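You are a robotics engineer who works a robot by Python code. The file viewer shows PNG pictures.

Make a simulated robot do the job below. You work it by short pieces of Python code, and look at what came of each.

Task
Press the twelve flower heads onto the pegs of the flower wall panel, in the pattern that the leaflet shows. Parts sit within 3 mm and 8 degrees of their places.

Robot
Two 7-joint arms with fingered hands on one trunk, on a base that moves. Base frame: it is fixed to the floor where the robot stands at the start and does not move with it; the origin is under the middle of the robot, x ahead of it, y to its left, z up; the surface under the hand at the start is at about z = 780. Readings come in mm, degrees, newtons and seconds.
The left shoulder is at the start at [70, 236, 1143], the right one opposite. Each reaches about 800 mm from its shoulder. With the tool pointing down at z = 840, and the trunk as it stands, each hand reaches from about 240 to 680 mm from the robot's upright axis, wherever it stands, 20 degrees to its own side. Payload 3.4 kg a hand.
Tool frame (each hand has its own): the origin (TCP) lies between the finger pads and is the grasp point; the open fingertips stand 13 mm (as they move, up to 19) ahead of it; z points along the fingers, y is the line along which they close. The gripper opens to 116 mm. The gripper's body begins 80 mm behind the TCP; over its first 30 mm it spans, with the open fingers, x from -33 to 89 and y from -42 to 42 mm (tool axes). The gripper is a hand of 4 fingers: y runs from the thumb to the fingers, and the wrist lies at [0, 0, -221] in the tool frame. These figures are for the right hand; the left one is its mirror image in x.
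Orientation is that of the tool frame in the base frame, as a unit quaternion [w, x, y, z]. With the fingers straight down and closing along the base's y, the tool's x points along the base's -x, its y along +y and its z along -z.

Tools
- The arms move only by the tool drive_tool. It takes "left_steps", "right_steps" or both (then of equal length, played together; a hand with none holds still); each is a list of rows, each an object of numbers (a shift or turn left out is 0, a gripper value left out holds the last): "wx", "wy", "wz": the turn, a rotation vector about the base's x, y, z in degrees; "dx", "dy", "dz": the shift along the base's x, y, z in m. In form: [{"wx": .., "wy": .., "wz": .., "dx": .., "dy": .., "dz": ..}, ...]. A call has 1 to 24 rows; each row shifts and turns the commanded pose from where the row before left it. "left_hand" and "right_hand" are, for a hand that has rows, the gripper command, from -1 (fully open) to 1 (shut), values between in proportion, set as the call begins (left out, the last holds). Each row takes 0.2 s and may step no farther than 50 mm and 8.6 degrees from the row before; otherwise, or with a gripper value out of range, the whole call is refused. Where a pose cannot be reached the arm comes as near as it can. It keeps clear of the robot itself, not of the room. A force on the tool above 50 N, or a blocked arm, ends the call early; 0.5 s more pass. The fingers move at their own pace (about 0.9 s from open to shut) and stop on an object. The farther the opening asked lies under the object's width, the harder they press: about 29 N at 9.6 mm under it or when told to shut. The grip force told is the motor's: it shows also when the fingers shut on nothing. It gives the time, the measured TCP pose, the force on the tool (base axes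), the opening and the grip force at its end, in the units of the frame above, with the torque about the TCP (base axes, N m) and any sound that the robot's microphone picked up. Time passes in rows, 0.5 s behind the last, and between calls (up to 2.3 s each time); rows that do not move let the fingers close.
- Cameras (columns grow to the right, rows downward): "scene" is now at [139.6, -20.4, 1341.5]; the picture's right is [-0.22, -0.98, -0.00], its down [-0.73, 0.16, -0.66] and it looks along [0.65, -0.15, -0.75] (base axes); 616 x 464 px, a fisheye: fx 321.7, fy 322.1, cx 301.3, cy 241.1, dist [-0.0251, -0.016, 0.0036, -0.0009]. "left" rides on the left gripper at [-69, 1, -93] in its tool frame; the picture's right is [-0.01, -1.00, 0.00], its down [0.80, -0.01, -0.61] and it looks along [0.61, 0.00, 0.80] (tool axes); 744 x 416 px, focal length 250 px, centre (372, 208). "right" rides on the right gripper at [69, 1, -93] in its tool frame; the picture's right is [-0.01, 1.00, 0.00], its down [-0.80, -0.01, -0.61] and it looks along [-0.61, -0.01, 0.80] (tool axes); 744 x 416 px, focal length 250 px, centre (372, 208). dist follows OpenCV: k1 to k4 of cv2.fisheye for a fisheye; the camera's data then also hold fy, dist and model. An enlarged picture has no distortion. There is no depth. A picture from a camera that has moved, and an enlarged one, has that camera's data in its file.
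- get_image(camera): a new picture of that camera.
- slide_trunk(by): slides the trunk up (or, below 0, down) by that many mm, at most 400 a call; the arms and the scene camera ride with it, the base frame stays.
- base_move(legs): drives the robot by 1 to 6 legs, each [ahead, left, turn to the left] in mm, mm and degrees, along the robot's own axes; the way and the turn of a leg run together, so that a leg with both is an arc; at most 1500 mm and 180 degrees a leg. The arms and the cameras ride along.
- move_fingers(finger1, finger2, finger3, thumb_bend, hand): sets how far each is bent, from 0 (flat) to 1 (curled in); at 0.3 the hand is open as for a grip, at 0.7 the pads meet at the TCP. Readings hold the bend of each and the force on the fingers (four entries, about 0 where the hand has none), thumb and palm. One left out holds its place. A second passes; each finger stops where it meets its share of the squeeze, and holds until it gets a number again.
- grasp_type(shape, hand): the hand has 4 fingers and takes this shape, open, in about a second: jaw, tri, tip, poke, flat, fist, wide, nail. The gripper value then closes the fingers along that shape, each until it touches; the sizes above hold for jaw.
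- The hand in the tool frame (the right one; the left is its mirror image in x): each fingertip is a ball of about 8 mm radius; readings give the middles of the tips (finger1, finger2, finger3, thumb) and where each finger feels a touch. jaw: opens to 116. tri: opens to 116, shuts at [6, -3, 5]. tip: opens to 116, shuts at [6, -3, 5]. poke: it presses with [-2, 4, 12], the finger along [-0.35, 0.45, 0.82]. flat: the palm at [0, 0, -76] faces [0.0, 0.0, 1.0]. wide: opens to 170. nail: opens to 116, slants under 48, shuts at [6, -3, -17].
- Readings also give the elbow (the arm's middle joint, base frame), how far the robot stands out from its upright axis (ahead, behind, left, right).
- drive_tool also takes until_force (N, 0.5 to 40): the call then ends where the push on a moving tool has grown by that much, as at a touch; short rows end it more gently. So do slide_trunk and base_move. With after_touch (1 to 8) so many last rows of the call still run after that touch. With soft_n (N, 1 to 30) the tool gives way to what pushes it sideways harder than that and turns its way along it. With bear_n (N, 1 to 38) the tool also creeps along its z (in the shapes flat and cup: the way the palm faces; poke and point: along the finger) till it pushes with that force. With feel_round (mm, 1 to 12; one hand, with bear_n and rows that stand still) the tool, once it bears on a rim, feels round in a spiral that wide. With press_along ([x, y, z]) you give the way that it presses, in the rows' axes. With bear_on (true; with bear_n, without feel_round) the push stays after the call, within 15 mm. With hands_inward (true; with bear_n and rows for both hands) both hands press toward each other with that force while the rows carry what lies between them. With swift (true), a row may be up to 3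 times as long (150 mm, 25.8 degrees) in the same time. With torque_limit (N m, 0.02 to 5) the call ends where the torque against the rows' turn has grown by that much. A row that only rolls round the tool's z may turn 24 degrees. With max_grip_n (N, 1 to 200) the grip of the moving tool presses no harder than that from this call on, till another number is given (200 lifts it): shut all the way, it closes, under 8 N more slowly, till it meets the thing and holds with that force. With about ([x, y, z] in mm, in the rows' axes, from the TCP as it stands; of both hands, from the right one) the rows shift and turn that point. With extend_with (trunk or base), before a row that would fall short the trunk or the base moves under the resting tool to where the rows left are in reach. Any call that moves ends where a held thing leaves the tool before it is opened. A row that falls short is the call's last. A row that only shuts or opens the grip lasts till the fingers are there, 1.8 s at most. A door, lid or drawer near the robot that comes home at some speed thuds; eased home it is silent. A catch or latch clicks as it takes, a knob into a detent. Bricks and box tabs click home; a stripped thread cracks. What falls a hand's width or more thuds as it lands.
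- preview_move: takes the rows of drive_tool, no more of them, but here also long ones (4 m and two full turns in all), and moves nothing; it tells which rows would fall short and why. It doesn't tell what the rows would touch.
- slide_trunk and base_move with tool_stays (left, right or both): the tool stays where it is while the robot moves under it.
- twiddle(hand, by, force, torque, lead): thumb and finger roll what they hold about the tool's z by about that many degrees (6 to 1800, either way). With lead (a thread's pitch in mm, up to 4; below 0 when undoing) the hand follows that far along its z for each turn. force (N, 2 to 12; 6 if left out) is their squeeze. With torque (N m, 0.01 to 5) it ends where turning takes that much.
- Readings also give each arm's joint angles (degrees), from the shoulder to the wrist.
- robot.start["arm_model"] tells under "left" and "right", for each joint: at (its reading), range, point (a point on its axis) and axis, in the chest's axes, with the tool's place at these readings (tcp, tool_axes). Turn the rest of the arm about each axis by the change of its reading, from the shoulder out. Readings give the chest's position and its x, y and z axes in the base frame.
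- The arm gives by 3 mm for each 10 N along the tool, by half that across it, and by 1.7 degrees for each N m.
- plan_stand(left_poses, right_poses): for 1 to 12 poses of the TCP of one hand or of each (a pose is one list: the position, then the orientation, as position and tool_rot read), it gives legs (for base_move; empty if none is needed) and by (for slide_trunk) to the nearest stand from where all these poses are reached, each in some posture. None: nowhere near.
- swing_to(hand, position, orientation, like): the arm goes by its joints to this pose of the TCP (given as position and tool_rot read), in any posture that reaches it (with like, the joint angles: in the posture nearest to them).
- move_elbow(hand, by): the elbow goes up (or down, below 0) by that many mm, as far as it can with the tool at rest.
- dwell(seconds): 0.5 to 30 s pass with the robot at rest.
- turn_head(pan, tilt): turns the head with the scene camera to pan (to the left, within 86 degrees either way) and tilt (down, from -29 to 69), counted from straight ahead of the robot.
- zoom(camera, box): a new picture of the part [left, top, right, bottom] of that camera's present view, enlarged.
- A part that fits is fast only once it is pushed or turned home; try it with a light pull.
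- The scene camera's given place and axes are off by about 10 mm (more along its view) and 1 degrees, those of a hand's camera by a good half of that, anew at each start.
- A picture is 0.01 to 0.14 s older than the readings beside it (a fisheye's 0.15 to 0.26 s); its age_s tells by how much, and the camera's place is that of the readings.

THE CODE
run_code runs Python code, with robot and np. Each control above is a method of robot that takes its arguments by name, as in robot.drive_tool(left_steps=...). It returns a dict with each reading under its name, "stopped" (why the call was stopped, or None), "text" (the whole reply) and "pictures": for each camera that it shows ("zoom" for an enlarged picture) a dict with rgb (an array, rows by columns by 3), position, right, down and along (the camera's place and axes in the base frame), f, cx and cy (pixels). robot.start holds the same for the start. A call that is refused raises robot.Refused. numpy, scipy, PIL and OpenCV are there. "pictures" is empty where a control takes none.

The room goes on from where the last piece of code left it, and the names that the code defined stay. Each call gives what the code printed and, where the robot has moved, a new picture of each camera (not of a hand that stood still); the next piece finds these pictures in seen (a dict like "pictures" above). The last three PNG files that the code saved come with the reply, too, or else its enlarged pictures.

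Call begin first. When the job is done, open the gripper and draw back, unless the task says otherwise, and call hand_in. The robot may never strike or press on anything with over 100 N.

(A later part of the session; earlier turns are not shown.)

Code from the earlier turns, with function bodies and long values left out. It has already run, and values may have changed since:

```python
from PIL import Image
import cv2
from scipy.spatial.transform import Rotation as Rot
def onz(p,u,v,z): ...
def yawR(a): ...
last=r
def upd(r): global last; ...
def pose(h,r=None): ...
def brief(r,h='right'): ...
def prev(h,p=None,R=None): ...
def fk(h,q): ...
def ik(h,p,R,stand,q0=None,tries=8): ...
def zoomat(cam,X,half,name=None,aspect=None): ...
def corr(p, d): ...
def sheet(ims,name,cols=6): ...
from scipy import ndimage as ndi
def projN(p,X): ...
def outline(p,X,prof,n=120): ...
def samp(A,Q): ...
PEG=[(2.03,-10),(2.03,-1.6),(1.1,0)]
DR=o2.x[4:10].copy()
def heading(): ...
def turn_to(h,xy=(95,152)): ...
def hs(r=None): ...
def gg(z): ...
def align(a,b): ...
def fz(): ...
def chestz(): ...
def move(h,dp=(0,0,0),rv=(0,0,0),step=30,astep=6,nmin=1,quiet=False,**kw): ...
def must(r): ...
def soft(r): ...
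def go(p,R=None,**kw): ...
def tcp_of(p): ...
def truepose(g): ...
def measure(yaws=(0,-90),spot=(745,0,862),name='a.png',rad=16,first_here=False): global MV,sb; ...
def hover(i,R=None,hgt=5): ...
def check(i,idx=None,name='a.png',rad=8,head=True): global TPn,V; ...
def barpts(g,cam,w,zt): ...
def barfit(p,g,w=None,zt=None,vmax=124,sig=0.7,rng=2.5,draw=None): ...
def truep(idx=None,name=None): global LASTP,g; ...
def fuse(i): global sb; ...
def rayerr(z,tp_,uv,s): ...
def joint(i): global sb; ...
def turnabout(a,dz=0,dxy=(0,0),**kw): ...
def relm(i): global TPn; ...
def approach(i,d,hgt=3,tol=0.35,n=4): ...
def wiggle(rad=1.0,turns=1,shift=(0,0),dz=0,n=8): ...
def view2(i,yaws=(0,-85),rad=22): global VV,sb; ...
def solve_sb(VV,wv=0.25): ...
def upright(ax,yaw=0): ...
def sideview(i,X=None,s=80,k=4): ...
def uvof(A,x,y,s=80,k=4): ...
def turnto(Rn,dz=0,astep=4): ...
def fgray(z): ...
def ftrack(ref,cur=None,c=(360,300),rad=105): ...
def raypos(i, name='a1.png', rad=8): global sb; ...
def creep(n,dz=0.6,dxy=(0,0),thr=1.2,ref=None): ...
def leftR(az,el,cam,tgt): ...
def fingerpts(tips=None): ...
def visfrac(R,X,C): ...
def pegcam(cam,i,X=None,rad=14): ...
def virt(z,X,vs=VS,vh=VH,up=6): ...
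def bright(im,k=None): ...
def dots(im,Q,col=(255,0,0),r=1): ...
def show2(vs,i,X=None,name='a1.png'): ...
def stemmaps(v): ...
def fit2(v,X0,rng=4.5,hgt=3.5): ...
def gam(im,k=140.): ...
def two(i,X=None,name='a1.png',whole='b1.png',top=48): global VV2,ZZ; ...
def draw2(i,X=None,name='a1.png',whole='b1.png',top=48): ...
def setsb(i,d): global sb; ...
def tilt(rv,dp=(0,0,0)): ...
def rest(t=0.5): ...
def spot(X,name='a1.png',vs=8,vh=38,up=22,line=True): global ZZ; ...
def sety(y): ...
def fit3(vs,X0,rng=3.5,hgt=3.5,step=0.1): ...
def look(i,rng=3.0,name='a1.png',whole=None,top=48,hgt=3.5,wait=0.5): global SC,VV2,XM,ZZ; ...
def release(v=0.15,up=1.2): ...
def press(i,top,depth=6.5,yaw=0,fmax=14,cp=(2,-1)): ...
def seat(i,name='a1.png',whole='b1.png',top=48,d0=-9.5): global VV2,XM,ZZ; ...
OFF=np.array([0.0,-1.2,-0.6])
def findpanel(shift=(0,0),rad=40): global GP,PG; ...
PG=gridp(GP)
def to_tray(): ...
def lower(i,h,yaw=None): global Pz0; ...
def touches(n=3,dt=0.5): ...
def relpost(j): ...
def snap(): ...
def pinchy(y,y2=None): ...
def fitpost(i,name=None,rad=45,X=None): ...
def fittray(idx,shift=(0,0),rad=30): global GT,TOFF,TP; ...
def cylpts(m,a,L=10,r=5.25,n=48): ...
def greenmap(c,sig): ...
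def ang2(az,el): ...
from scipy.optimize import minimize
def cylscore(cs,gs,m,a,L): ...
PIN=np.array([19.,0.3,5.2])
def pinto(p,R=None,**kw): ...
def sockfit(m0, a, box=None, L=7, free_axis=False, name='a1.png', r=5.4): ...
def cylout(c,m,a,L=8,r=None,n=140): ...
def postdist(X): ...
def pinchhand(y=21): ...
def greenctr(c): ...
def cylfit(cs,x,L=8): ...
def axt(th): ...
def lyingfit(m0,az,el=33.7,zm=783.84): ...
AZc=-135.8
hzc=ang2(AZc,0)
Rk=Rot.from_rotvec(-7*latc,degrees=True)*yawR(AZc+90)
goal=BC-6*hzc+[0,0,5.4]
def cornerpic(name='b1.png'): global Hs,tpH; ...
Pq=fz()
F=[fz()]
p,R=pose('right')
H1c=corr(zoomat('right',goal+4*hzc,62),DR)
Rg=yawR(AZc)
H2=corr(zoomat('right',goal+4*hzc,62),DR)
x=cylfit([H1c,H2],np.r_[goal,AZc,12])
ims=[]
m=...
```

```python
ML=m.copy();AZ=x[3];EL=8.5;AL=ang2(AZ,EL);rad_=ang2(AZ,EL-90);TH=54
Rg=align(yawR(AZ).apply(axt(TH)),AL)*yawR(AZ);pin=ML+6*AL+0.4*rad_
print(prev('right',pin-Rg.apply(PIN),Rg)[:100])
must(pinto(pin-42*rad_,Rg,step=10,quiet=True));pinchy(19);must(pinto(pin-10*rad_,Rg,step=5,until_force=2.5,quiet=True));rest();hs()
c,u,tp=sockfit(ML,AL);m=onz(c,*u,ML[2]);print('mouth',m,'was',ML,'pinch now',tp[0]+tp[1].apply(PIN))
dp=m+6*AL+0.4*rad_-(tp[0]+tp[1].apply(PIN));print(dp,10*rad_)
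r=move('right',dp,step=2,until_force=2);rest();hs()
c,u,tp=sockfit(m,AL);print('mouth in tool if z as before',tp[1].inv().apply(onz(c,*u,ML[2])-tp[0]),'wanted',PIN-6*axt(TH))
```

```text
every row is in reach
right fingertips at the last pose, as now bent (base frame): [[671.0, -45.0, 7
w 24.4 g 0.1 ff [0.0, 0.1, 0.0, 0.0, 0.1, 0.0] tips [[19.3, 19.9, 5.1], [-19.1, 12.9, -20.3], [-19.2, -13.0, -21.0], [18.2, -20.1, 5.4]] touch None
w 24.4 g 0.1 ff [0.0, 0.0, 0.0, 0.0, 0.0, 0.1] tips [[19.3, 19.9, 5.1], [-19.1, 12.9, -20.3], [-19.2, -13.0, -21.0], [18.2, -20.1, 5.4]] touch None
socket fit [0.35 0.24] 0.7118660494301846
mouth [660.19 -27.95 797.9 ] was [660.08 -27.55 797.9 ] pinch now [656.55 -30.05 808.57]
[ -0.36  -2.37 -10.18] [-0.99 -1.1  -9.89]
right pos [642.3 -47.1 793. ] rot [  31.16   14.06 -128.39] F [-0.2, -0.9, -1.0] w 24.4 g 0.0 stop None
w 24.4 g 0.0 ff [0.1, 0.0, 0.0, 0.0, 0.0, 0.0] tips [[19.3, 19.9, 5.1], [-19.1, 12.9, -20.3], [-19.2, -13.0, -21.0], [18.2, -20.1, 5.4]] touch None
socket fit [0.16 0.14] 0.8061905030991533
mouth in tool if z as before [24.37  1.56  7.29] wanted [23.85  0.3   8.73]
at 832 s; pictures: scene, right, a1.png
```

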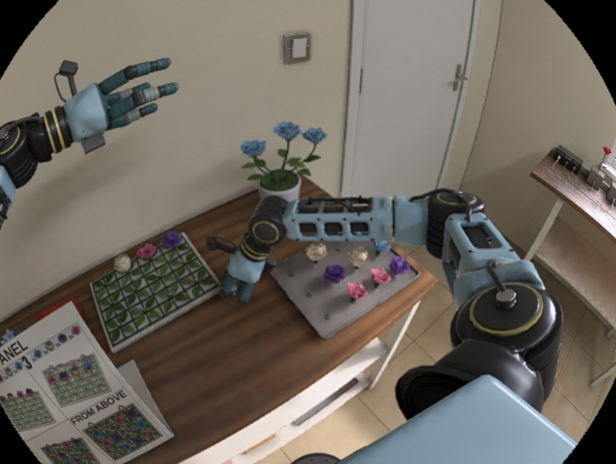

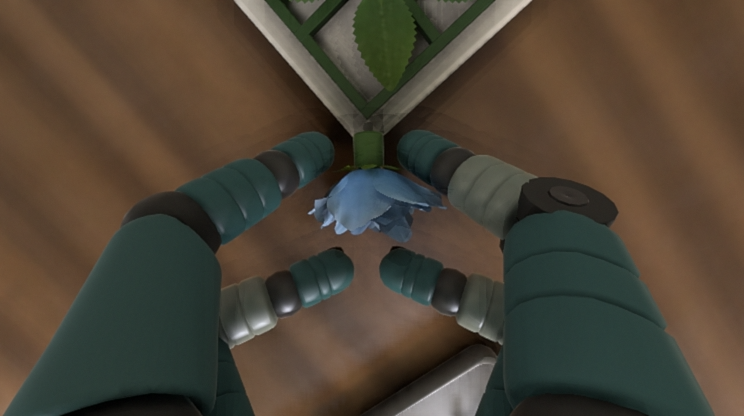

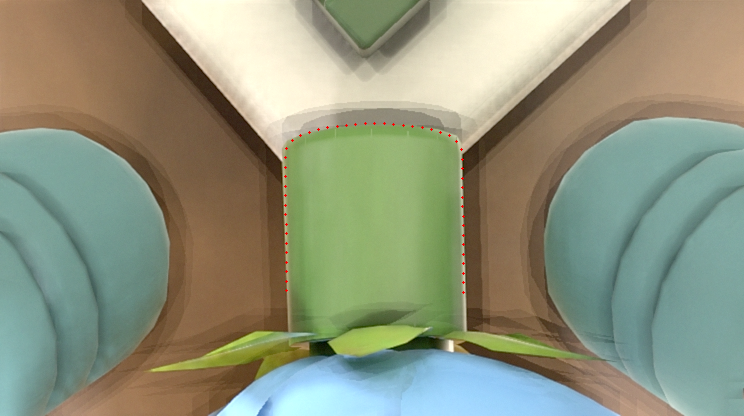

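```python
soft(move('right',Rg.apply([0,1.05,0])-1.2*rad_,quiet=True));r=upd(robot.drive_tool(right_steps=[{}],max_grip_n=18));F=[fz()]
for y in (14,12.3,11,10):
    r=pinchy(y);F.append(fz());ff=r['right_finger forces']
    if min(ff[0],ff[4])>3.5:break
Pp=fz();soft(move('right',(0,0,3),step=1,quiet=True));hs();soft(move('right',(0,0,6),step=2,quiet=True));rest();hs();F.append(fz());ftrack(Pp,F[-1],c=(365,215),rad=75)
sheet([gg(z) for z in (F[0],F[-3],F[-2],F[-1])],'a1.png',2)
```

```text
w 16.1 g 0.1 ff [0.0, 0.1, 0.0, 0.0, 0.0, 0.0] tips [[19.1, 15.0, 4.5], [-19.1, 12.9, -20.3], [-19.2, -13.0, -21.0], [17.8, -15.6, 5.3]] touch None
w 11.3 g 0.9 ff [0.1, 0.0, 0.1, 0.1, 0.3, 0.0] tips [[18.9, 13.1, 5.3], [-19.1, 12.9, -20.3], [-19.2, -13.0, -21.0], [17.0, -13.4, 4.5]] touch None
w 9.2 g 1.7 ff [1.4, 0.1, 0.0, 0.0, 1.4, 0.0] tips [[19.4, 11.8, 5.6], [-19.1, 12.9, -20.3], [-19.2, -13.0, -21.0], [19.8, -11.9, 3.9]] touch [[19.0, 6.3, 5.2], None, None, [19.8, -4.7, 3.6]]
w 7.2 g 4.2 ff [4.5, 0.0, 0.0, 0.0, 4.4, 0.1] tips [[19.6, 10.4, 5.1], [-19.1, 12.9, -20.3], [-19.2, -13.0, -21.0], [16.4, -11.3, 4.2]] touch [[19.2, 4.6, 4.2], None, None, [18.1, -6.4, 4.3]]
w 7.1 g 4.3 ff [4.5, 0.0, 0.0, 0.0, 4.5, 0.0] tips [[19.6, 10.4, 5.1], [-19.1, 12.9, -20.3], [-19.2, -13.0, -21.0], [18.2, -12.2, 5.2]] touch [[19.2, 5.2, 3.6], None, None, [18.2, -5.6, 4.3]]
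w 7.1 g 4.7 ff [4.5, 0.0, 0.0, 0.0, 4.5, 0.0] tips [[19.6, 10.4, 5.1], [-19.1, 12.9, -20.3], [-19.2, -13.0, -21.0], [18.2, -12.2, 5.2]] touch [[18.1, 5.3, 3.8], None, None, [17.5, -6.1, 3.8]]
   bloom shift px [7.4 1.7] scale 1.0007 rot -3.26 cc 0.78
at 839 s; pictures: scene, right, a1.png
```

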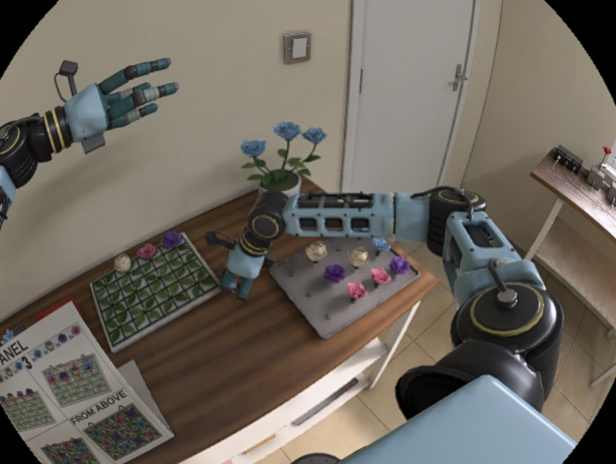

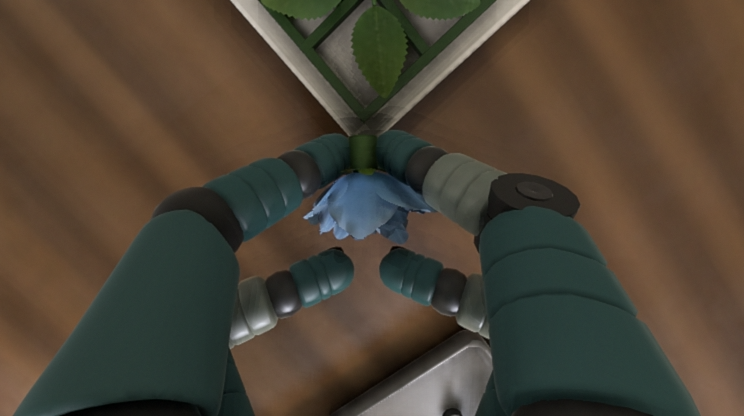

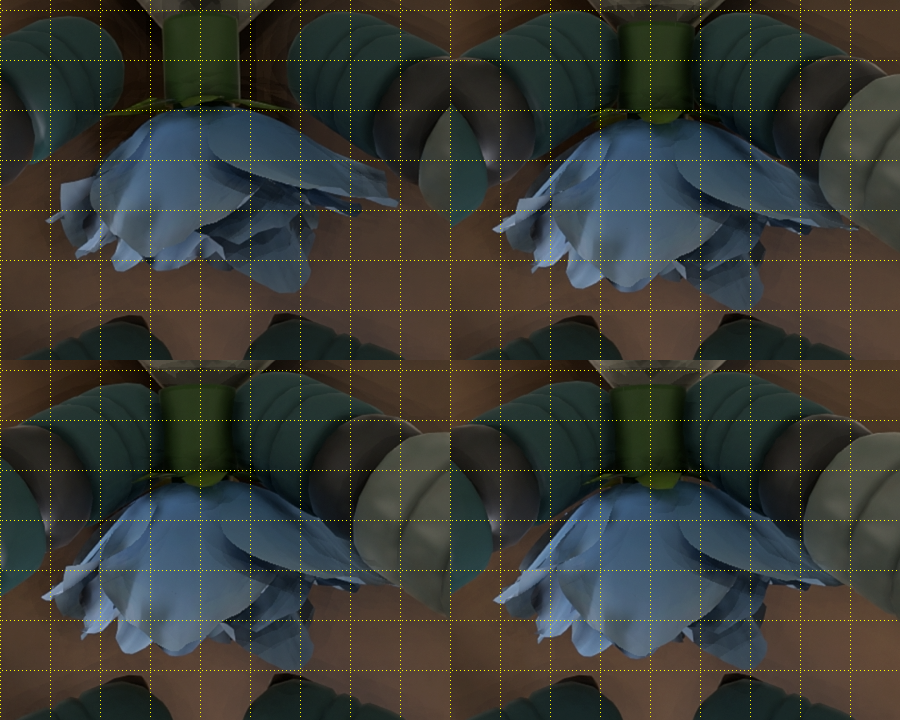

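```python
r=rest();hs();brief(last);print(last['clock'],last['robot x, y, heading'],chestz(),pose('left')[0])
def toolcam(z):
    # the hand camera of picture z, expressed in the tool frame
    c=corr(z,DR);t,R=tcp_of(z if z.get('_full') else robot.get_image(camera='right')['pictures']['right']);Ri=R.inv();o=dict(c)
    o['position']=Ri.apply(c['position']-t)
    for k in('right','down','along'):o[k]=Ri.apply(c[k])
    return o
def sockzoom(): return toolcam(robot.zoom(camera='right',box=[304,112,428,181.3])['pictures']['zoom'])
Z0=sockzoom();print(Z0['position'],Z0['along'],Z0['f'])
im=gam(Z0['rgb'],110.);m0=PIN-5.5*axt(54);dots(im,cylout(Z0,m0,axt(54),11)[0][::2]);Image.fromarray(cv2.resize(im,None,fx=1.7,fy=1.7,interpolation=cv2.INTER_CUBIC)).save('a1.png')
ftrack(Pp,c=(365,215),rad=75)
```

```text
w 7.1 g 4.7 ff [4.4, 0.1, 0.0, 0.0, 4.6, 0.0] tips [[19.6, 10.4, 5.1], [-19.1, 12.9, -20.3], [-19.2, -13.0, -21.0], [18.2, -12.2, 5.2]] touch [[18.5, 5.2, 3.6], None, None, [18.1, -5.9, 3.2]]
right pos [643.4 -48.  806.1] rot [  31.46   14.06 -128.29] F [-0.3, -0.2, 0.6] w 7.1 g 4.7 stop None
839.8 [93.5, 148.0, 2.3] 1143.6 [ 671.1   -6.1 1242.4]
[ 59.35   2.87 -83.39] [-0.61 -0.    0.79] 1501.6
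   bloom shift px [7.4 1.7] scale 1.0005 rot -3.27 cc 0.77
at 840 s; pictures: scene, a1.png
```

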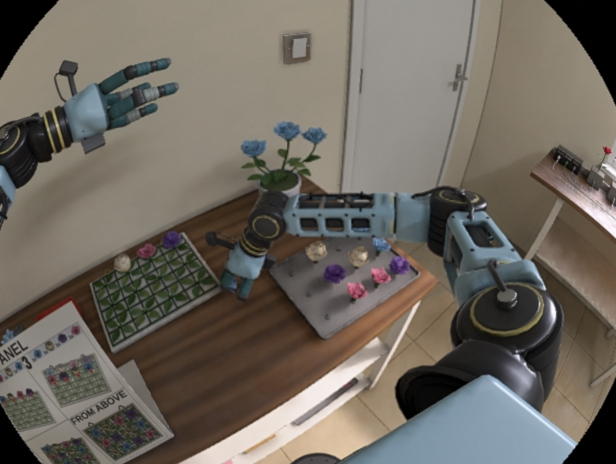

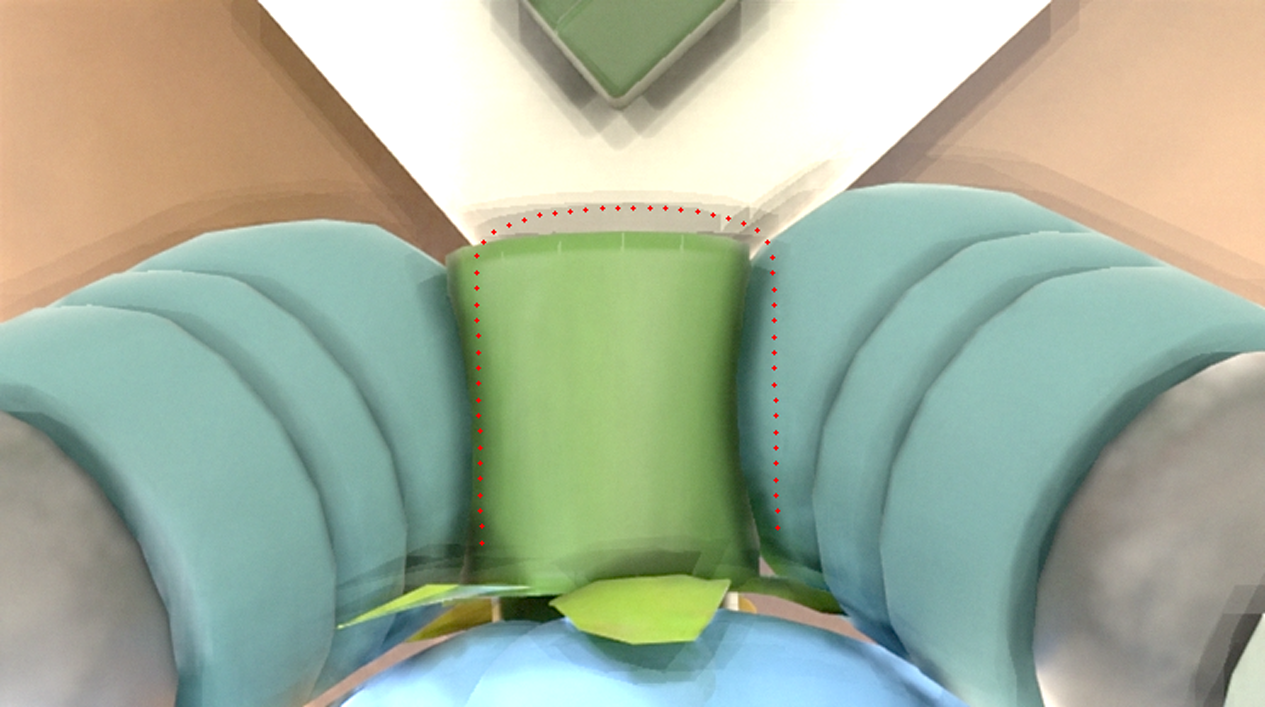

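```python
def Rlow(D,th):
    d=ang2(D,0);up=np.array([0,0,1.]);s,c=np.sin(np.radians(th)),np.cos(np.radians(th));z=s*d-c*up;x=-c*d-s*up
    return Rot.from_matrix(np.array([x,np.cross(z,x),z]).T)
def leafdist(P):
    A=np.array([433,219,780.]);u=np.array([157,0,253.]);L=np.linalg.norm(u);u/=L;P=np.atleast_2d(P)-A
    s=np.clip(P@u,0,L);t=np.clip(P[:,1],0,420);return np.linalg.norm(P-s[:,None]*u-t[:,None]*[0,1,0],axis=1).min()
def armclear(r=None):
    r=r or last;p,R=pose('right',r);w=p+R.apply([0,0,-221]);e=np.array(r['right_elbow'])
    d=leafdist(np.linspace(e,w,30));print('   elbow',e,'wrist',w.round(),'forearm-leaflet %.0f'%d,'joints',r['right_joint angles']);return d
def strack(ref,cur=None):
    cur=cur or sockzoom();a,b=fgray(ref),fgray(cur);T=a[120:400,240:490];s=cv2.matchTemplate(b,T[10:-20,10:-10],cv2.TM_CCOEFF_NORMED);_,mx,_,loc=cv2.minMaxLoc(s)
    print('   socket shift px',np.array(loc)-[250,130],'cc %.2f'%mx,'ff',last['right_finger forces']);return cur
def turn_panel(h=52):
    p,R=pose('right');go([p[0],p[1],max(p[2]+30,850)],step=10)
    a=np.radians(heading()-61);assert pose('left')[0][2]>1200
    mid=np.array([95+525*np.cos(a),152+525*np.sin(a),925])
    p,R=pose('right');go([p[0]-10,p[1],915],step=20)
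    go(mid,yawR(heading()-40),step=30,astep=6)
    r=soft(turn_to(h))
    if abs(heading()-h)>3: r=soft(turn_to(h))
    hs();armclear()
turn_panel();Z1=strack(Z0)
upd(robot.turn_head(pan=-58,tilt=34))
st=(*last['robot x, y, heading'],chestz());Ri=Rlow(5,60);t=PG[0]+[0,0,6]-Ri.apply(PIN)
for cz in (1143,1040):
    q,e=ik('right',t,Ri,st[:3]+(cz,),np.array(last['right_joint angles']),tries=1);el=fk('right',q)[2];print(cz,q.round(),e,np.shape(el))
print(prev('right',[760,20,900],Ri)[:200])
```

```text
base [95.2, 148.1, 51.1] None ['right_touch: [[19.4, 4.3, 4.1], -, -, [17.5, -6.0, 3.8]]']
w 6.9 g 4.2 ff [4.1, 0.1, 0.0, 0.0, 4.1, 0.1] tips [[19.6, 10.4, 5.1], [-19.1, 12.9, -20.3], [-19.2, -13.0, -21.0], [18.4, -11.0, 5.2]] touch [[19.4, 4.3, 4.1], None, None, [17.5, -6.0, 3.8]]
   elbow [ 436.1 -182.5 1211.8] wrist [ 612.   58. 1144.] forearm-leaflet 196 joints [63.3, 125.1, -72.0, 132.4, 98.5, -76.6, -41.2]
   socket shift px [2 7] cc 0.56 ff [4.1, 0.1, 0.0, 0.0, 4.1, 0.1]
1143 [ 38.  75. -66. 100.   6. -63.  13.] 0.004530120286020193 (7, 3)
1040 [ 38.  83. -51. 110.  19. -69.   0.] 0.0007702697792748618 (7, 3)
every row is in reach
right fingertips at the last pose, as now bent (base frame): [[753.0, 31.0, 882.0], [750.0, 33.0, 928.0], [752.0, 7.0, 928.0], [756.0, 9.0, 883.0]]
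at 851 s; pictures: scene, right, left, 1716_zoom.png
```

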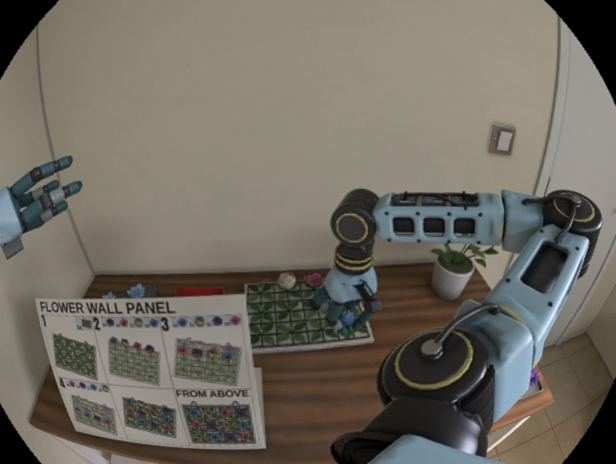

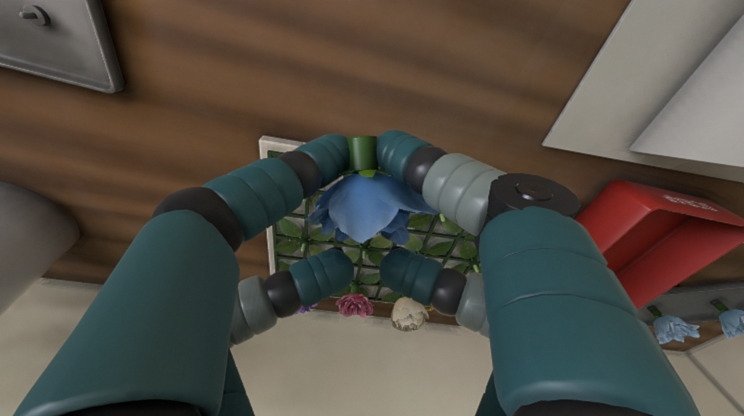

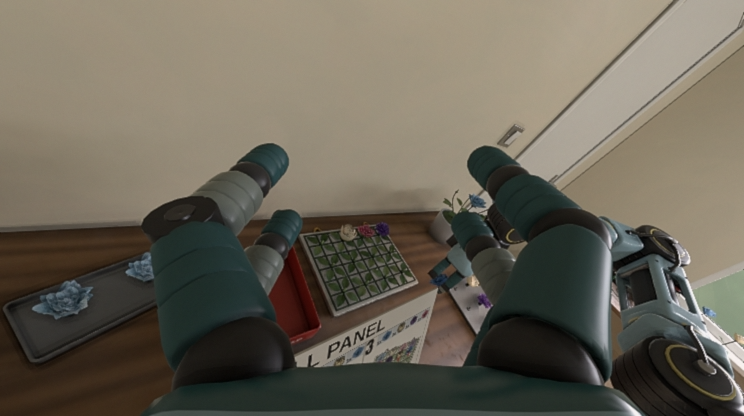

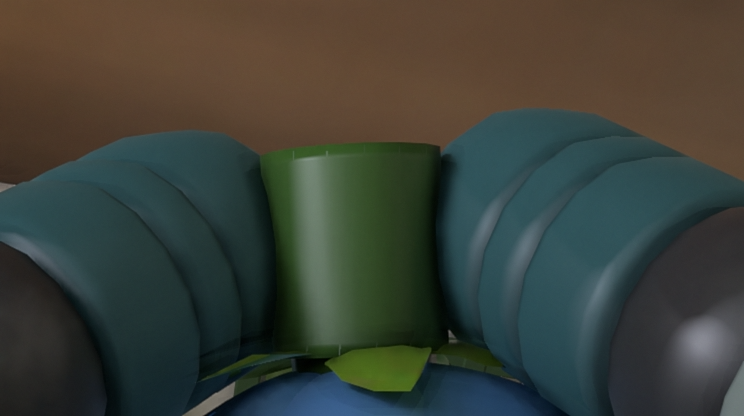

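```python
Ri=Rlow(5,61)
r=soft(pinto([775,50,890],Ri,step=22,astep=6,quiet=True));armclear()
def trunk_to(cz):
    dz=cz-chestz()
    if abs(dz)>12:
        zl=pose('left')[0][2]
        if zl+dz<1135: must(move('left',(0,0,1140-zl-dz),step=20,quiet=True))
        soft(upd(robot.slide_trunk(by=float(dz),tool_stays='right')))
    print('chest',chestz(),'left',pose('left')[0])
trunk_to(1040);rest();armclear();Z1=strack(Z1)
def edgemaps(c,sig):
    A=ndi.gaussian_filter(np.asarray(c['rgb']).astype(np.float32),(0.7,0.7,0));I=np.log(A+8)
    F=np.stack([I[...,1],2*(I[...,1]-I[...,0]),2*(I[...,1]-I[...,2])],-1)
    return ndi.gaussian_filter(F,(sig,sig,0),order=(0,1,0))*sig*2.5,ndi.gaussian_filter(F,(sig,sig,0),order=(1,0,0))*sig*2.5
def axv(th,ph): return Rot.from_rotvec(np.radians(ph)*np.array([np.cos(np.radians(th)),0,-np.sin(np.radians(th))])).apply(axt(th))
def holdfit(c,v0=None,dl=0.0,name='a1.png'):
    # v: h0, y, theta, roll; the axis passes the pinch line at offset dl (toward the palm +)
    def geo(v):
        a=axv(v[2],v[3]);w=np.array([np.cos(np.radians(v[2])),0,-np.sin(np.radians(v[2]))]);return np.array([18.7,v[1],4.6])+dl*w-v[0]*a,a
    def sc(v,G):
        m,a=geo(v);Q,N=cylout(c,m,a,1.5);q=Q[None]-.5;d=samp(G[0],q)*N[None,:,0,None]+samp(G[1],q)*N[None,:,1,None];s1=np.tanh(np.linalg.norm(d,axis=-1)/0.3).mean()
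        return s1
    v=np.array(v0 if v0 is not None else [5,-0.5,60,0.])
    g=greenmap(c,7);f=lambda u:-cylscore([c],[g],*geo(np.r_[u,v[2:]]),9)[0];v[:2]=minimize(f,v[:2],method='Nelder-Mead',options=dict(initial_simplex=v[:2]+np.vstack([np.zeros(2),np.eye(2)]),xatol=.01)).x
    for sig in (3,1.5):
        G=edgemaps(c,sig);o=minimize(lambda u:-sc(u,G),v,method='Nelder-Mead',options=dict(initial_simplex=v+np.vstack([np.zeros(4),np.diag([.2,.2,4,2])])*sig/3,xatol=.01,fatol=1e-4));v=o.x
    m,a=geo(v);im=gam(c['rgb'],110.);im=cv2.resize(im[60:400,200:544],None,fx=2.5,fy=2.5,interpolation=cv2.INTER_CUBIC);dots(im,(cylout(c,m,a,12)[0][::2]-[200,60])*2.5);Image.fromarray(im).save(name)
    print('   hold h0 %.2f y %.2f theta %.1f roll %.1f'%tuple(v),'score %.2f'%-o.fun,'mouth',m.round(2));return v,m,a
HV,sb,sa=holdfit(Z1,dl=0.8)
```

```text
elbow [ 437.4 -191.4 1168.2] wrist [ 588.   34. 1017.] forearm-leaflet 185 joints [74.6, 121.9, -107.1, 131.4, 1.1, -50.5, 13.6]
chest 1041.0 left [ 593.6  479.7 1138.1]
   elbow [ 403.8 -200.2 1091.7] wrist [ 588.   33. 1018.] forearm-leaflet 186 joints [72.3, 131.0, -84.5, 137.4, 28.1, -50.9, -5.4]
   socket shift px [-3 -1] cc 0.48 ff [3.4, 0.0, 0.0, 0.0, 3.6, 0.0]
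   hold h0 5.55 y -0.64 theta 63.2 roll 2.7 score 0.97 mouth [24.01 -0.9   6.39]
at 856 s; pictures: scene, right, left, a1.png
```

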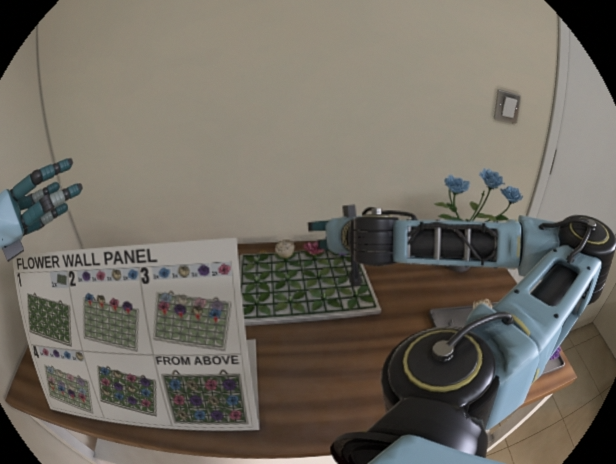

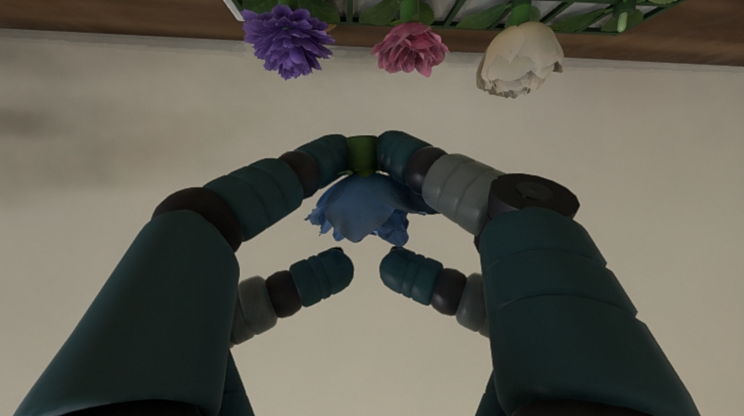

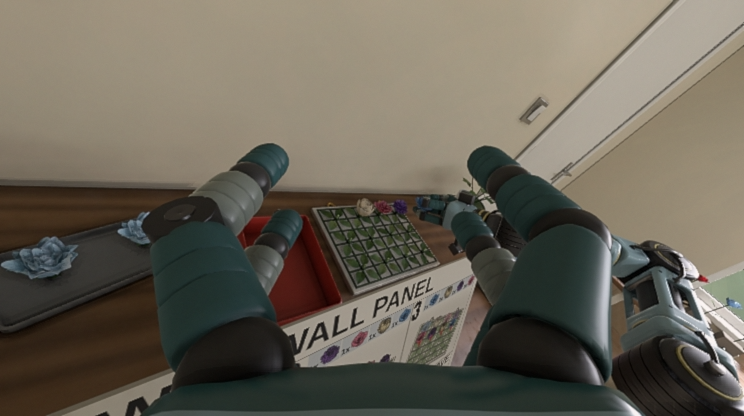

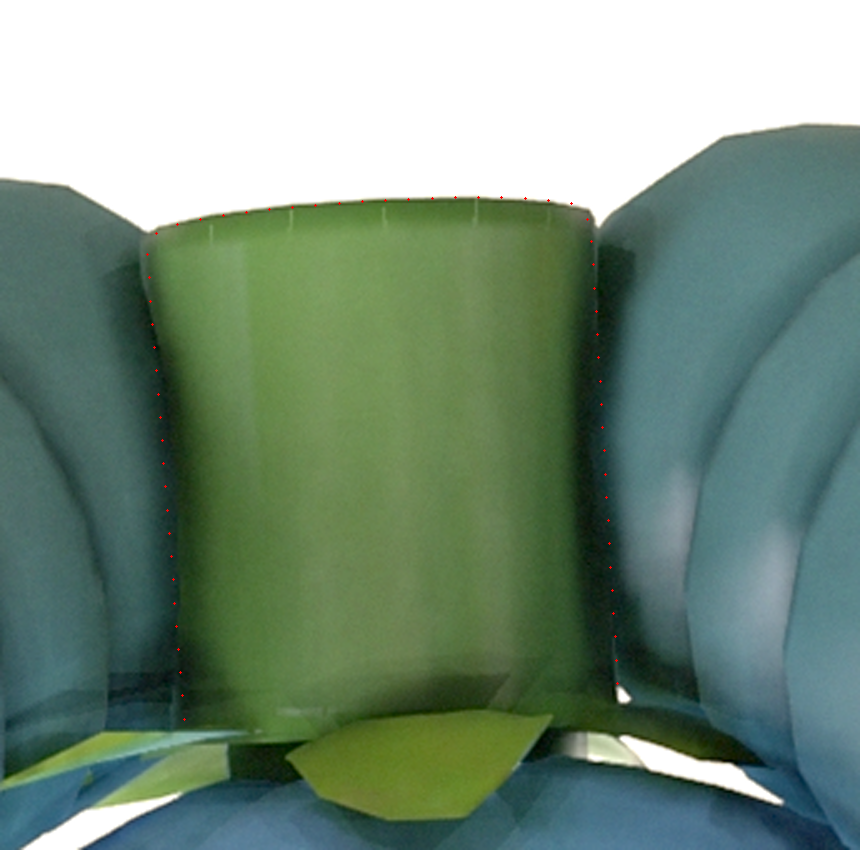

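```python
import inspect
print(last['text'][:3000])
for k in ('scene','right','left'):
    p=robot.get_image(camera=k)['pictures'][k];Image.fromarray(np.asarray(p['rgb']).astype(np.uint8)).save({'scene':'a1.png','right':'b1.png','left':'c1.png'}[k])
```

```text
clock: 856.1
left_position: [593.7, 479.6, 1137.7]
left_tool_rot: [0.592, 0.048, 0.723, -0.354]
left_force: [-0.3, 0.0, -0.2]
left_mean force: [-0.14, -0.13, -0.12]
left_ft_torque: [-0.02, 0.02, 0.0]
left_width: 81.1
left_grip_force: 0.0
left_shape: jaw
left_bend: [0.42, 0.42, 0.42, 0.42]
left_finger forces: [0.0, 0.0, 0.1, 0.0, 0.0, 0.0]
left_fingertips: [[-19.6, 49.2, 5.2], [18.5, 48.5, 4.9], [19.0, -47.8, 5.2], [-19.3, -49.2, 4.9]]
left_joint angles: [93.1, 8.7, -72.7, 60.0, -32.7, 39.7, -122.1]
left_elbow: [118.1, 575.3, 1066.8]
right_position: [780.1, 49.8, 911.0]
right_tool_rot: [0.507, -0.037, 0.861, 0.022]
right_force: [0.1, 0.5, 0.0]
right_mean force: [-0.24, 0.32, -0.04]
right_ft_torque: [-0.01, -0.02, -0.01]
right_width: 6.7
right_grip_force: 3.2
right_shape: fingers
right_bend: [0.68, 0.73, 0.73, 0.68]
right_finger forces: [3.4, 0.0, 0.0, 0.0, 3.6, 0.0]
right_fingertips: [[19.5, 9.7, 5.2], [-19.1, 12.9, -20.3], [-19.2, -13.0, -21.0], [18.4, -11.0, 5.2]]
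right_touch: [[19.4, 4.9, 3.4], -, -, [18.7, -5.8, 3.1]]
right_joint angles: [72.3, 131.0, -84.5, 137.4, 28.1, -50.9, -5.4]
right_elbow: [403.8, -200.2, 1091.7]
trunk travel left (down, up): [-545.0, 395.0]
robot x, y, heading: [95.2, 148.1, 51.0]
stands out: [639.0, 263.0, 323.0, 627.0]
chest position: [98.1, 152.6, 1041.0]
chest axes: [[0.63, 0.7766, -0.0019], [-0.7766, 0.63, 0.0016], [0.0025, 0.0005, 1.0]]
head pan, tilt: [-58.0, 34.0]
at 856 s; pictures: a1.png, b1.png, c1.png
```

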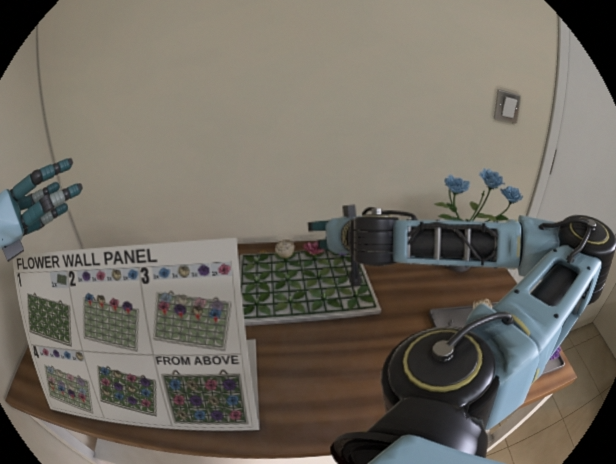

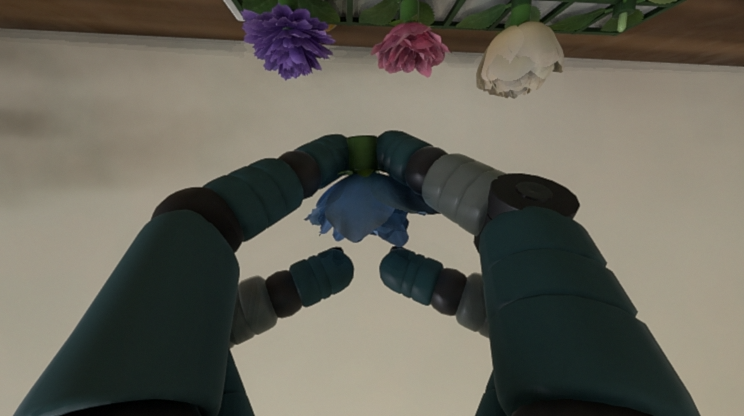

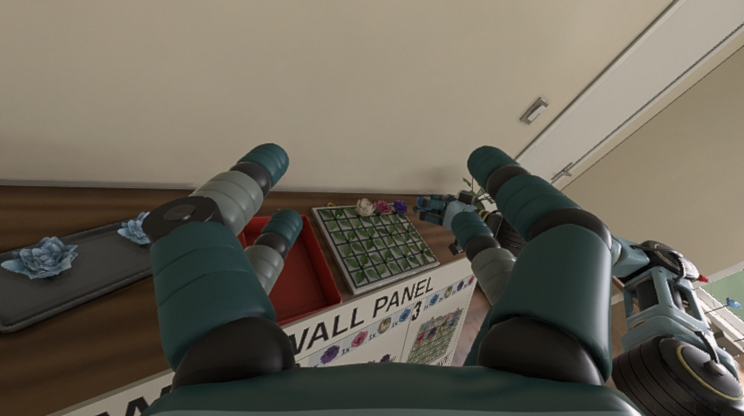

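```python
pinchy(9.6);Z2=strack(Z1)
R=Rlow(5,62);print('flower axis',R.apply(sa))
print(prev('right',np.array([843,222.5,860])-R.apply(PIN),R))
soft(pinto([790,110,885],R,step=12,quiet=True));hs();armclear()
soft(pinto([805,160,880],R,step=12,quiet=True));hs();armclear()
Z2=strack(Z1)
```

```text
w 7.1 g 2.0 ff [1.8, 0.0, 0.0, 0.1, 1.8, 0.0] tips [[18.2, 10.9, 4.2], [-19.1, 12.9, -20.3], [-19.2, -13.0, -21.0], [19.5, -10.4, 4.0]] touch [[19.8, 5.3, 2.4], None, None, [19.8, -4.9, 1.4]]
   socket shift px [-35  -4] cc 0.28 ff [1.8, 0.0, 0.0, 0.1, 1.8, 0.0]
flower axis [0.02 0.05 1.  ]
every row is in reach
right fingertips at the last pose, as now bent (base frame): [[841.0, 234.0, 861.0], [837.0, 236.0, 906.0], [839.0, 210.0, 906.0], [844.0, 212.0, 860.0]]
w 6.5 g 1.8 ff [1.9, 0.0, 0.0, 0.0, 1.8, 0.0] tips [[18.2, 10.9, 4.2], [-19.1, 12.9, -20.3], [-19.2, -13.0, -21.0], [17.5, -10.9, 5.1]] touch [[19.9, 5.5, 1.3], None, None, [19.2, -4.7, 2.1]]
   elbow [ 465.8 -177.6 1077.9] wrist [ 599.   95. 1008.] forearm-leaflet 126 joints [71.5, 116.2, -82.7, 134.4, 24.6, -62.0, -0.2]
w 6.4 g 2.4 ff [1.8, 0.1, 0.0, 0.0, 1.9, 0.0] tips [[18.2, 10.9, 4.2], [-19.1, 12.9, -20.3], [-19.2, -13.0, -21.0], [17.5, -10.9, 5.1]] touch [[20.3, 3.7, 1.5], None, None, [18.3, -4.8, 2.5]]
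   elbow [ 511.2 -140.2 1053.8] wrist [ 617.  144. 1003.] forearm-leaflet 85 joints [72.0, 103.9, -81.2, 128.4, 24.0, -68.9, 0.0]
   socket shift px [-37  -2] cc 0.32 ff [1.8, 0.1, 0.0, 0.0, 1.9, 0.0]
at 860 s; pictures: scene, right, 1731_zoom.png, 1736_zoom.png
```

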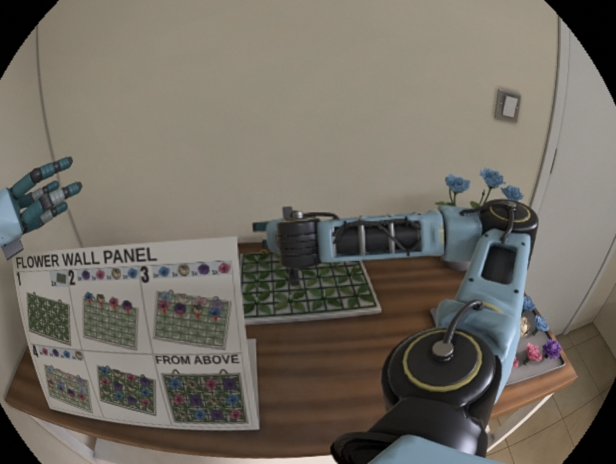

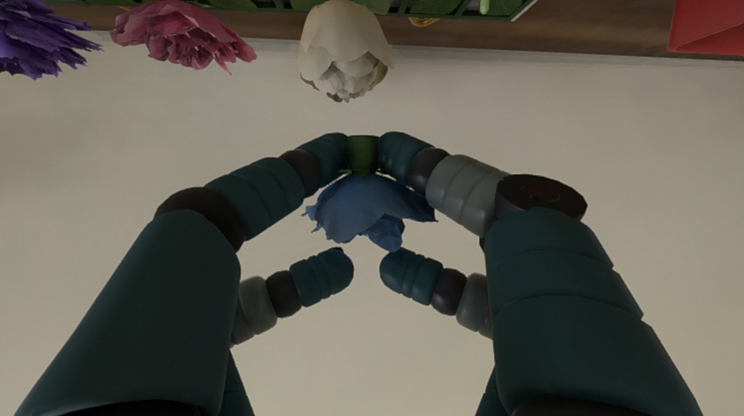

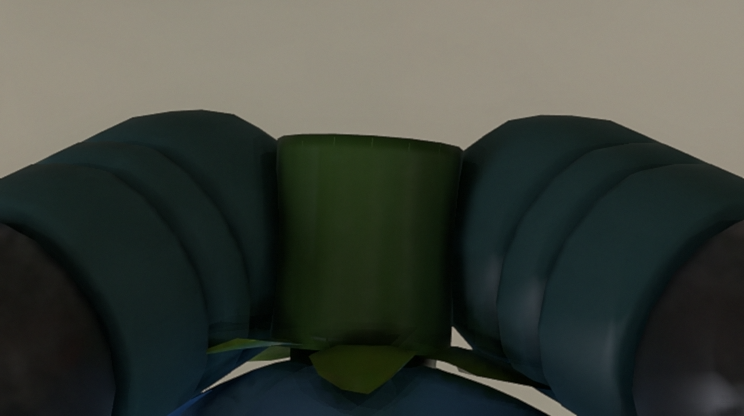

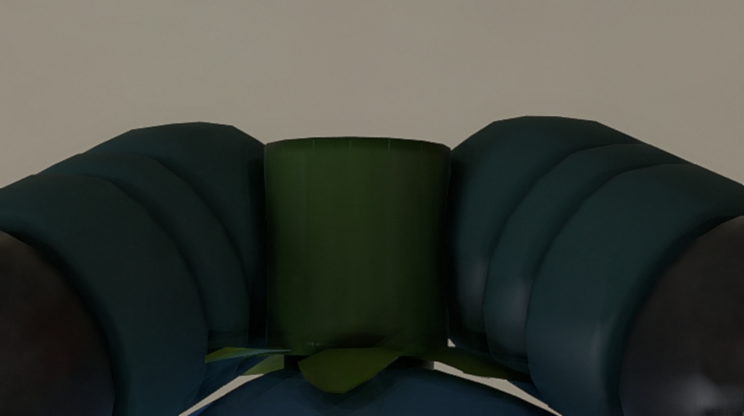

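```python
rest();Z1=sockzoom();HV,sb,sa=holdfit(Z1,HV);hs();print(pose('right')[1].apply(sa))
```

```text
hold h0 5.97 y -0.50 theta 66.3 roll -0.8 score 0.98 mouth [24.16 -0.42  7.  ]
w 6.4 g 2.1 ff [1.8, 0.1, 0.0, 0.1, 1.9, 0.0] tips [[18.2, 10.9, 4.2], [-19.1, 12.9, -20.3], [-19.2, -13.0, -21.0], [17.5, -10.9, 5.1]] touch [[19.9, 4.1, 2.1], None, None, [19.0, -5.6, 2.1]]
[ 0.07 -0.01  1.  ]
at 861 s; pictures: scene, a1.png
```

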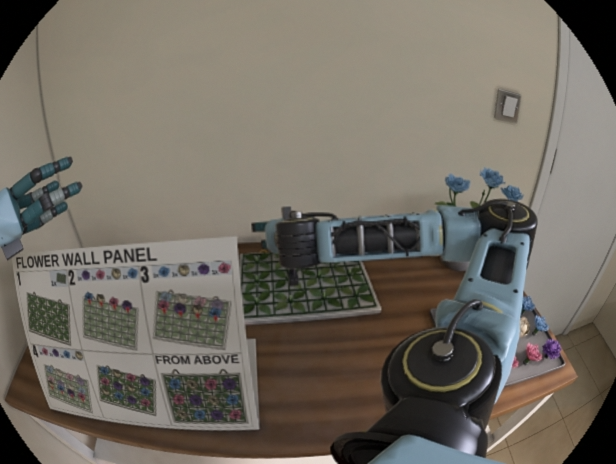

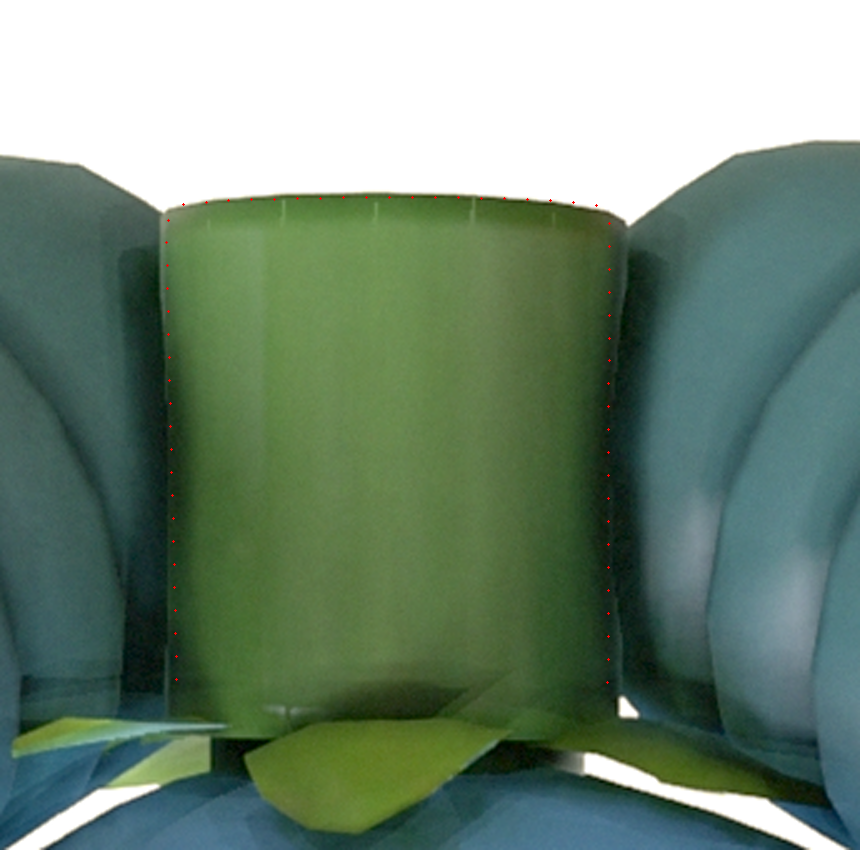

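```python
R=Rlow(5,62.5)
soft(pinto([850,175,880],R,step=10,quiet=True));hs();armclear()
soft(pinto([856,215,872],R,step=10,quiet=True));hs();armclear()
soft(pinto([848,222,850],R,step=8,quiet=True,until_force=3));hs();armclear();rest()
Z2=strack(Z1);brief(last)
```

```text
w 6.6 g 1.7 ff [1.8, 0.0, 0.0, 0.0, 2.0, 0.0] tips [[18.2, 10.9, 4.2], [-19.1, 12.9, -20.3], [-19.2, -13.0, -21.0], [17.5, -10.9, 5.1]] touch [[20.5, 4.2, 2.3], None, None, [18.6, -5.0, 1.5]]
   elbow [ 529.8 -120.5 1046. ] wrist [ 658.  155. 1001.] forearm-leaflet 99 joints [71.5, 97.5, -79.7, 117.8, 24.8, -65.4, -3.9]
w 6.6 g 2.3 ff [1.9, 0.0, 0.0, 0.0, 1.8, 0.0] tips [[19.4, 9.9, 4.0], [-19.1, 12.9, -20.3], [-19.2, -13.0, -21.0], [17.5, -10.9, 5.1]] touch [[20.7, 4.6, 2.0], None, None, [19.4, -4.9, 2.7]]
   elbow [ 557.6  -85.8 1033.5] wrist [664. 201. 994.] forearm-leaflet 84 joints [71.1, 88.2, -78.6, 112.6, 23.4, -69.9, -2.8]
w 6.3 g 1.9 ff [1.6, 0.0, 0.0, 0.0, 1.9, 0.0] tips [[19.4, 9.9, 4.0], [-19.1, 12.9, -20.3], [-19.2, -13.0, -21.0], [17.5, -10.9, 5.1]] touch [[20.0, 4.4, 2.1], None, None, [19.7, -5.1, 2.4]]
   elbow [ 559.2  -82.2 1031. ] wrist [659. 203. 970.] forearm-leaflet 91 joints [68.7, 87.1, -80.2, 112.8, 19.7, -69.2, 1.1]
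   socket shift px [-1  0] cc 0.96 ff [1.7, 0.0, 0.0, 0.0, 1.8, 0.0]
right pos [854.3 221.  869.3] rot [  2.89 -62.79   4.7 ] F [0.7, 0.5, 0.1] w 6.3 g 1.9 stop None
at 866 s; pictures: scene, right, 1747_zoom.png
```

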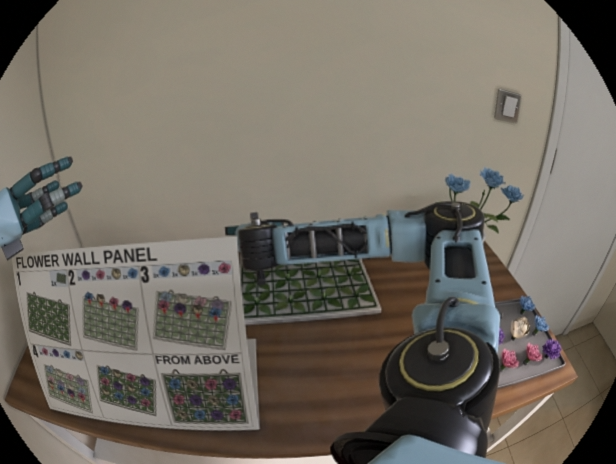

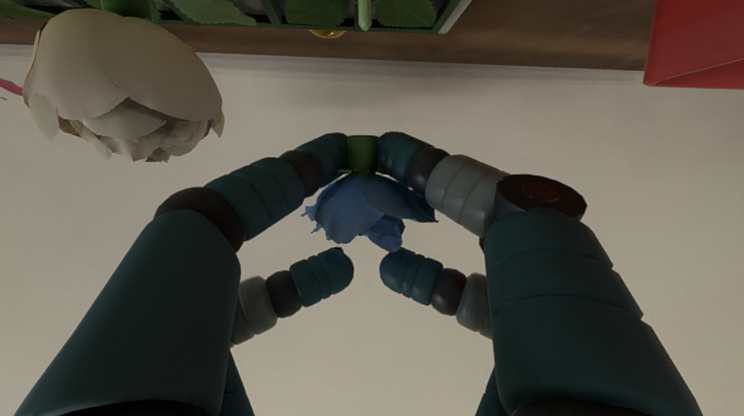

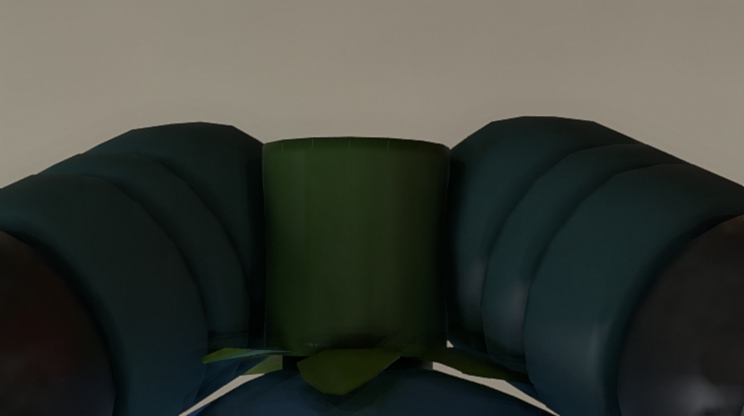

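```python
R=Rlow(0,62.5)
soft(pinto([845,222,845],R,step=6,astep=2,quiet=True,until_force=2.5));armclear()
soft(pinto([843,222,830],R,step=3,astep=2,quiet=True,until_force=2.5));hs();armclear();rest()
Z2=strack(Z1);brief(last)
def handpeg(i,box=None,name='a1.png'):
    p=robot.get_image(camera='right')['pictures']['right']
    z=robot.zoom(camera='right',box=box or [270,60,456,164])['pictures']['zoom'];return z
z=handpeg(0);c=corr(z,DR);im=gam(c['rgb'],130.);dots(im,outline(c,PG[0]+OFF,PEG)[0][::2]);Image.fromarray(im).save('a1.png')
spot(PG[0],name='b1.png')
p,R=pose('right');print(p+R.apply(sb)-PG[0],c['position'])
```

```text
elbow [ 567.7  -66.7 1021. ] wrist [652. 222. 966.] forearm-leaflet 82 joints [68.5, 83.5, -79.9, 111.9, 19.4, -76.5, 4.1]
w 6.2 g 2.5 ff [1.7, 0.0, 0.0, 0.0, 1.7, 0.1] tips [[19.4, 9.9, 4.0], [-19.1, 12.9, -20.3], [-19.2, -13.0, -21.0], [17.5, -10.9, 5.1]] touch [[20.1, 4.1, 2.4], None, None, [19.4, -4.8, 1.4]]
   elbow [ 569.1  -67.  1017.7] wrist [652. 221. 951.] forearm-leaflet 89 joints [66.9, 82.9, -80.9, 111.2, 17.7, -75.6, 6.3]
   socket shift px [-2  1] cc 0.92 ff [1.7, 0.0, 0.0, 0.0, 1.6, 0.0]
right pos [847.7 220.5 849.1] rot [  0.   -62.52  -0.24] F [0.2, -0.3, 0.8] w 6.2 g 1.9 stop None
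[-0.37 -2.39 11.35] [746.41 223.45 835.31]
at 869 s; pictures: scene, right, a1.png, b1.png
```

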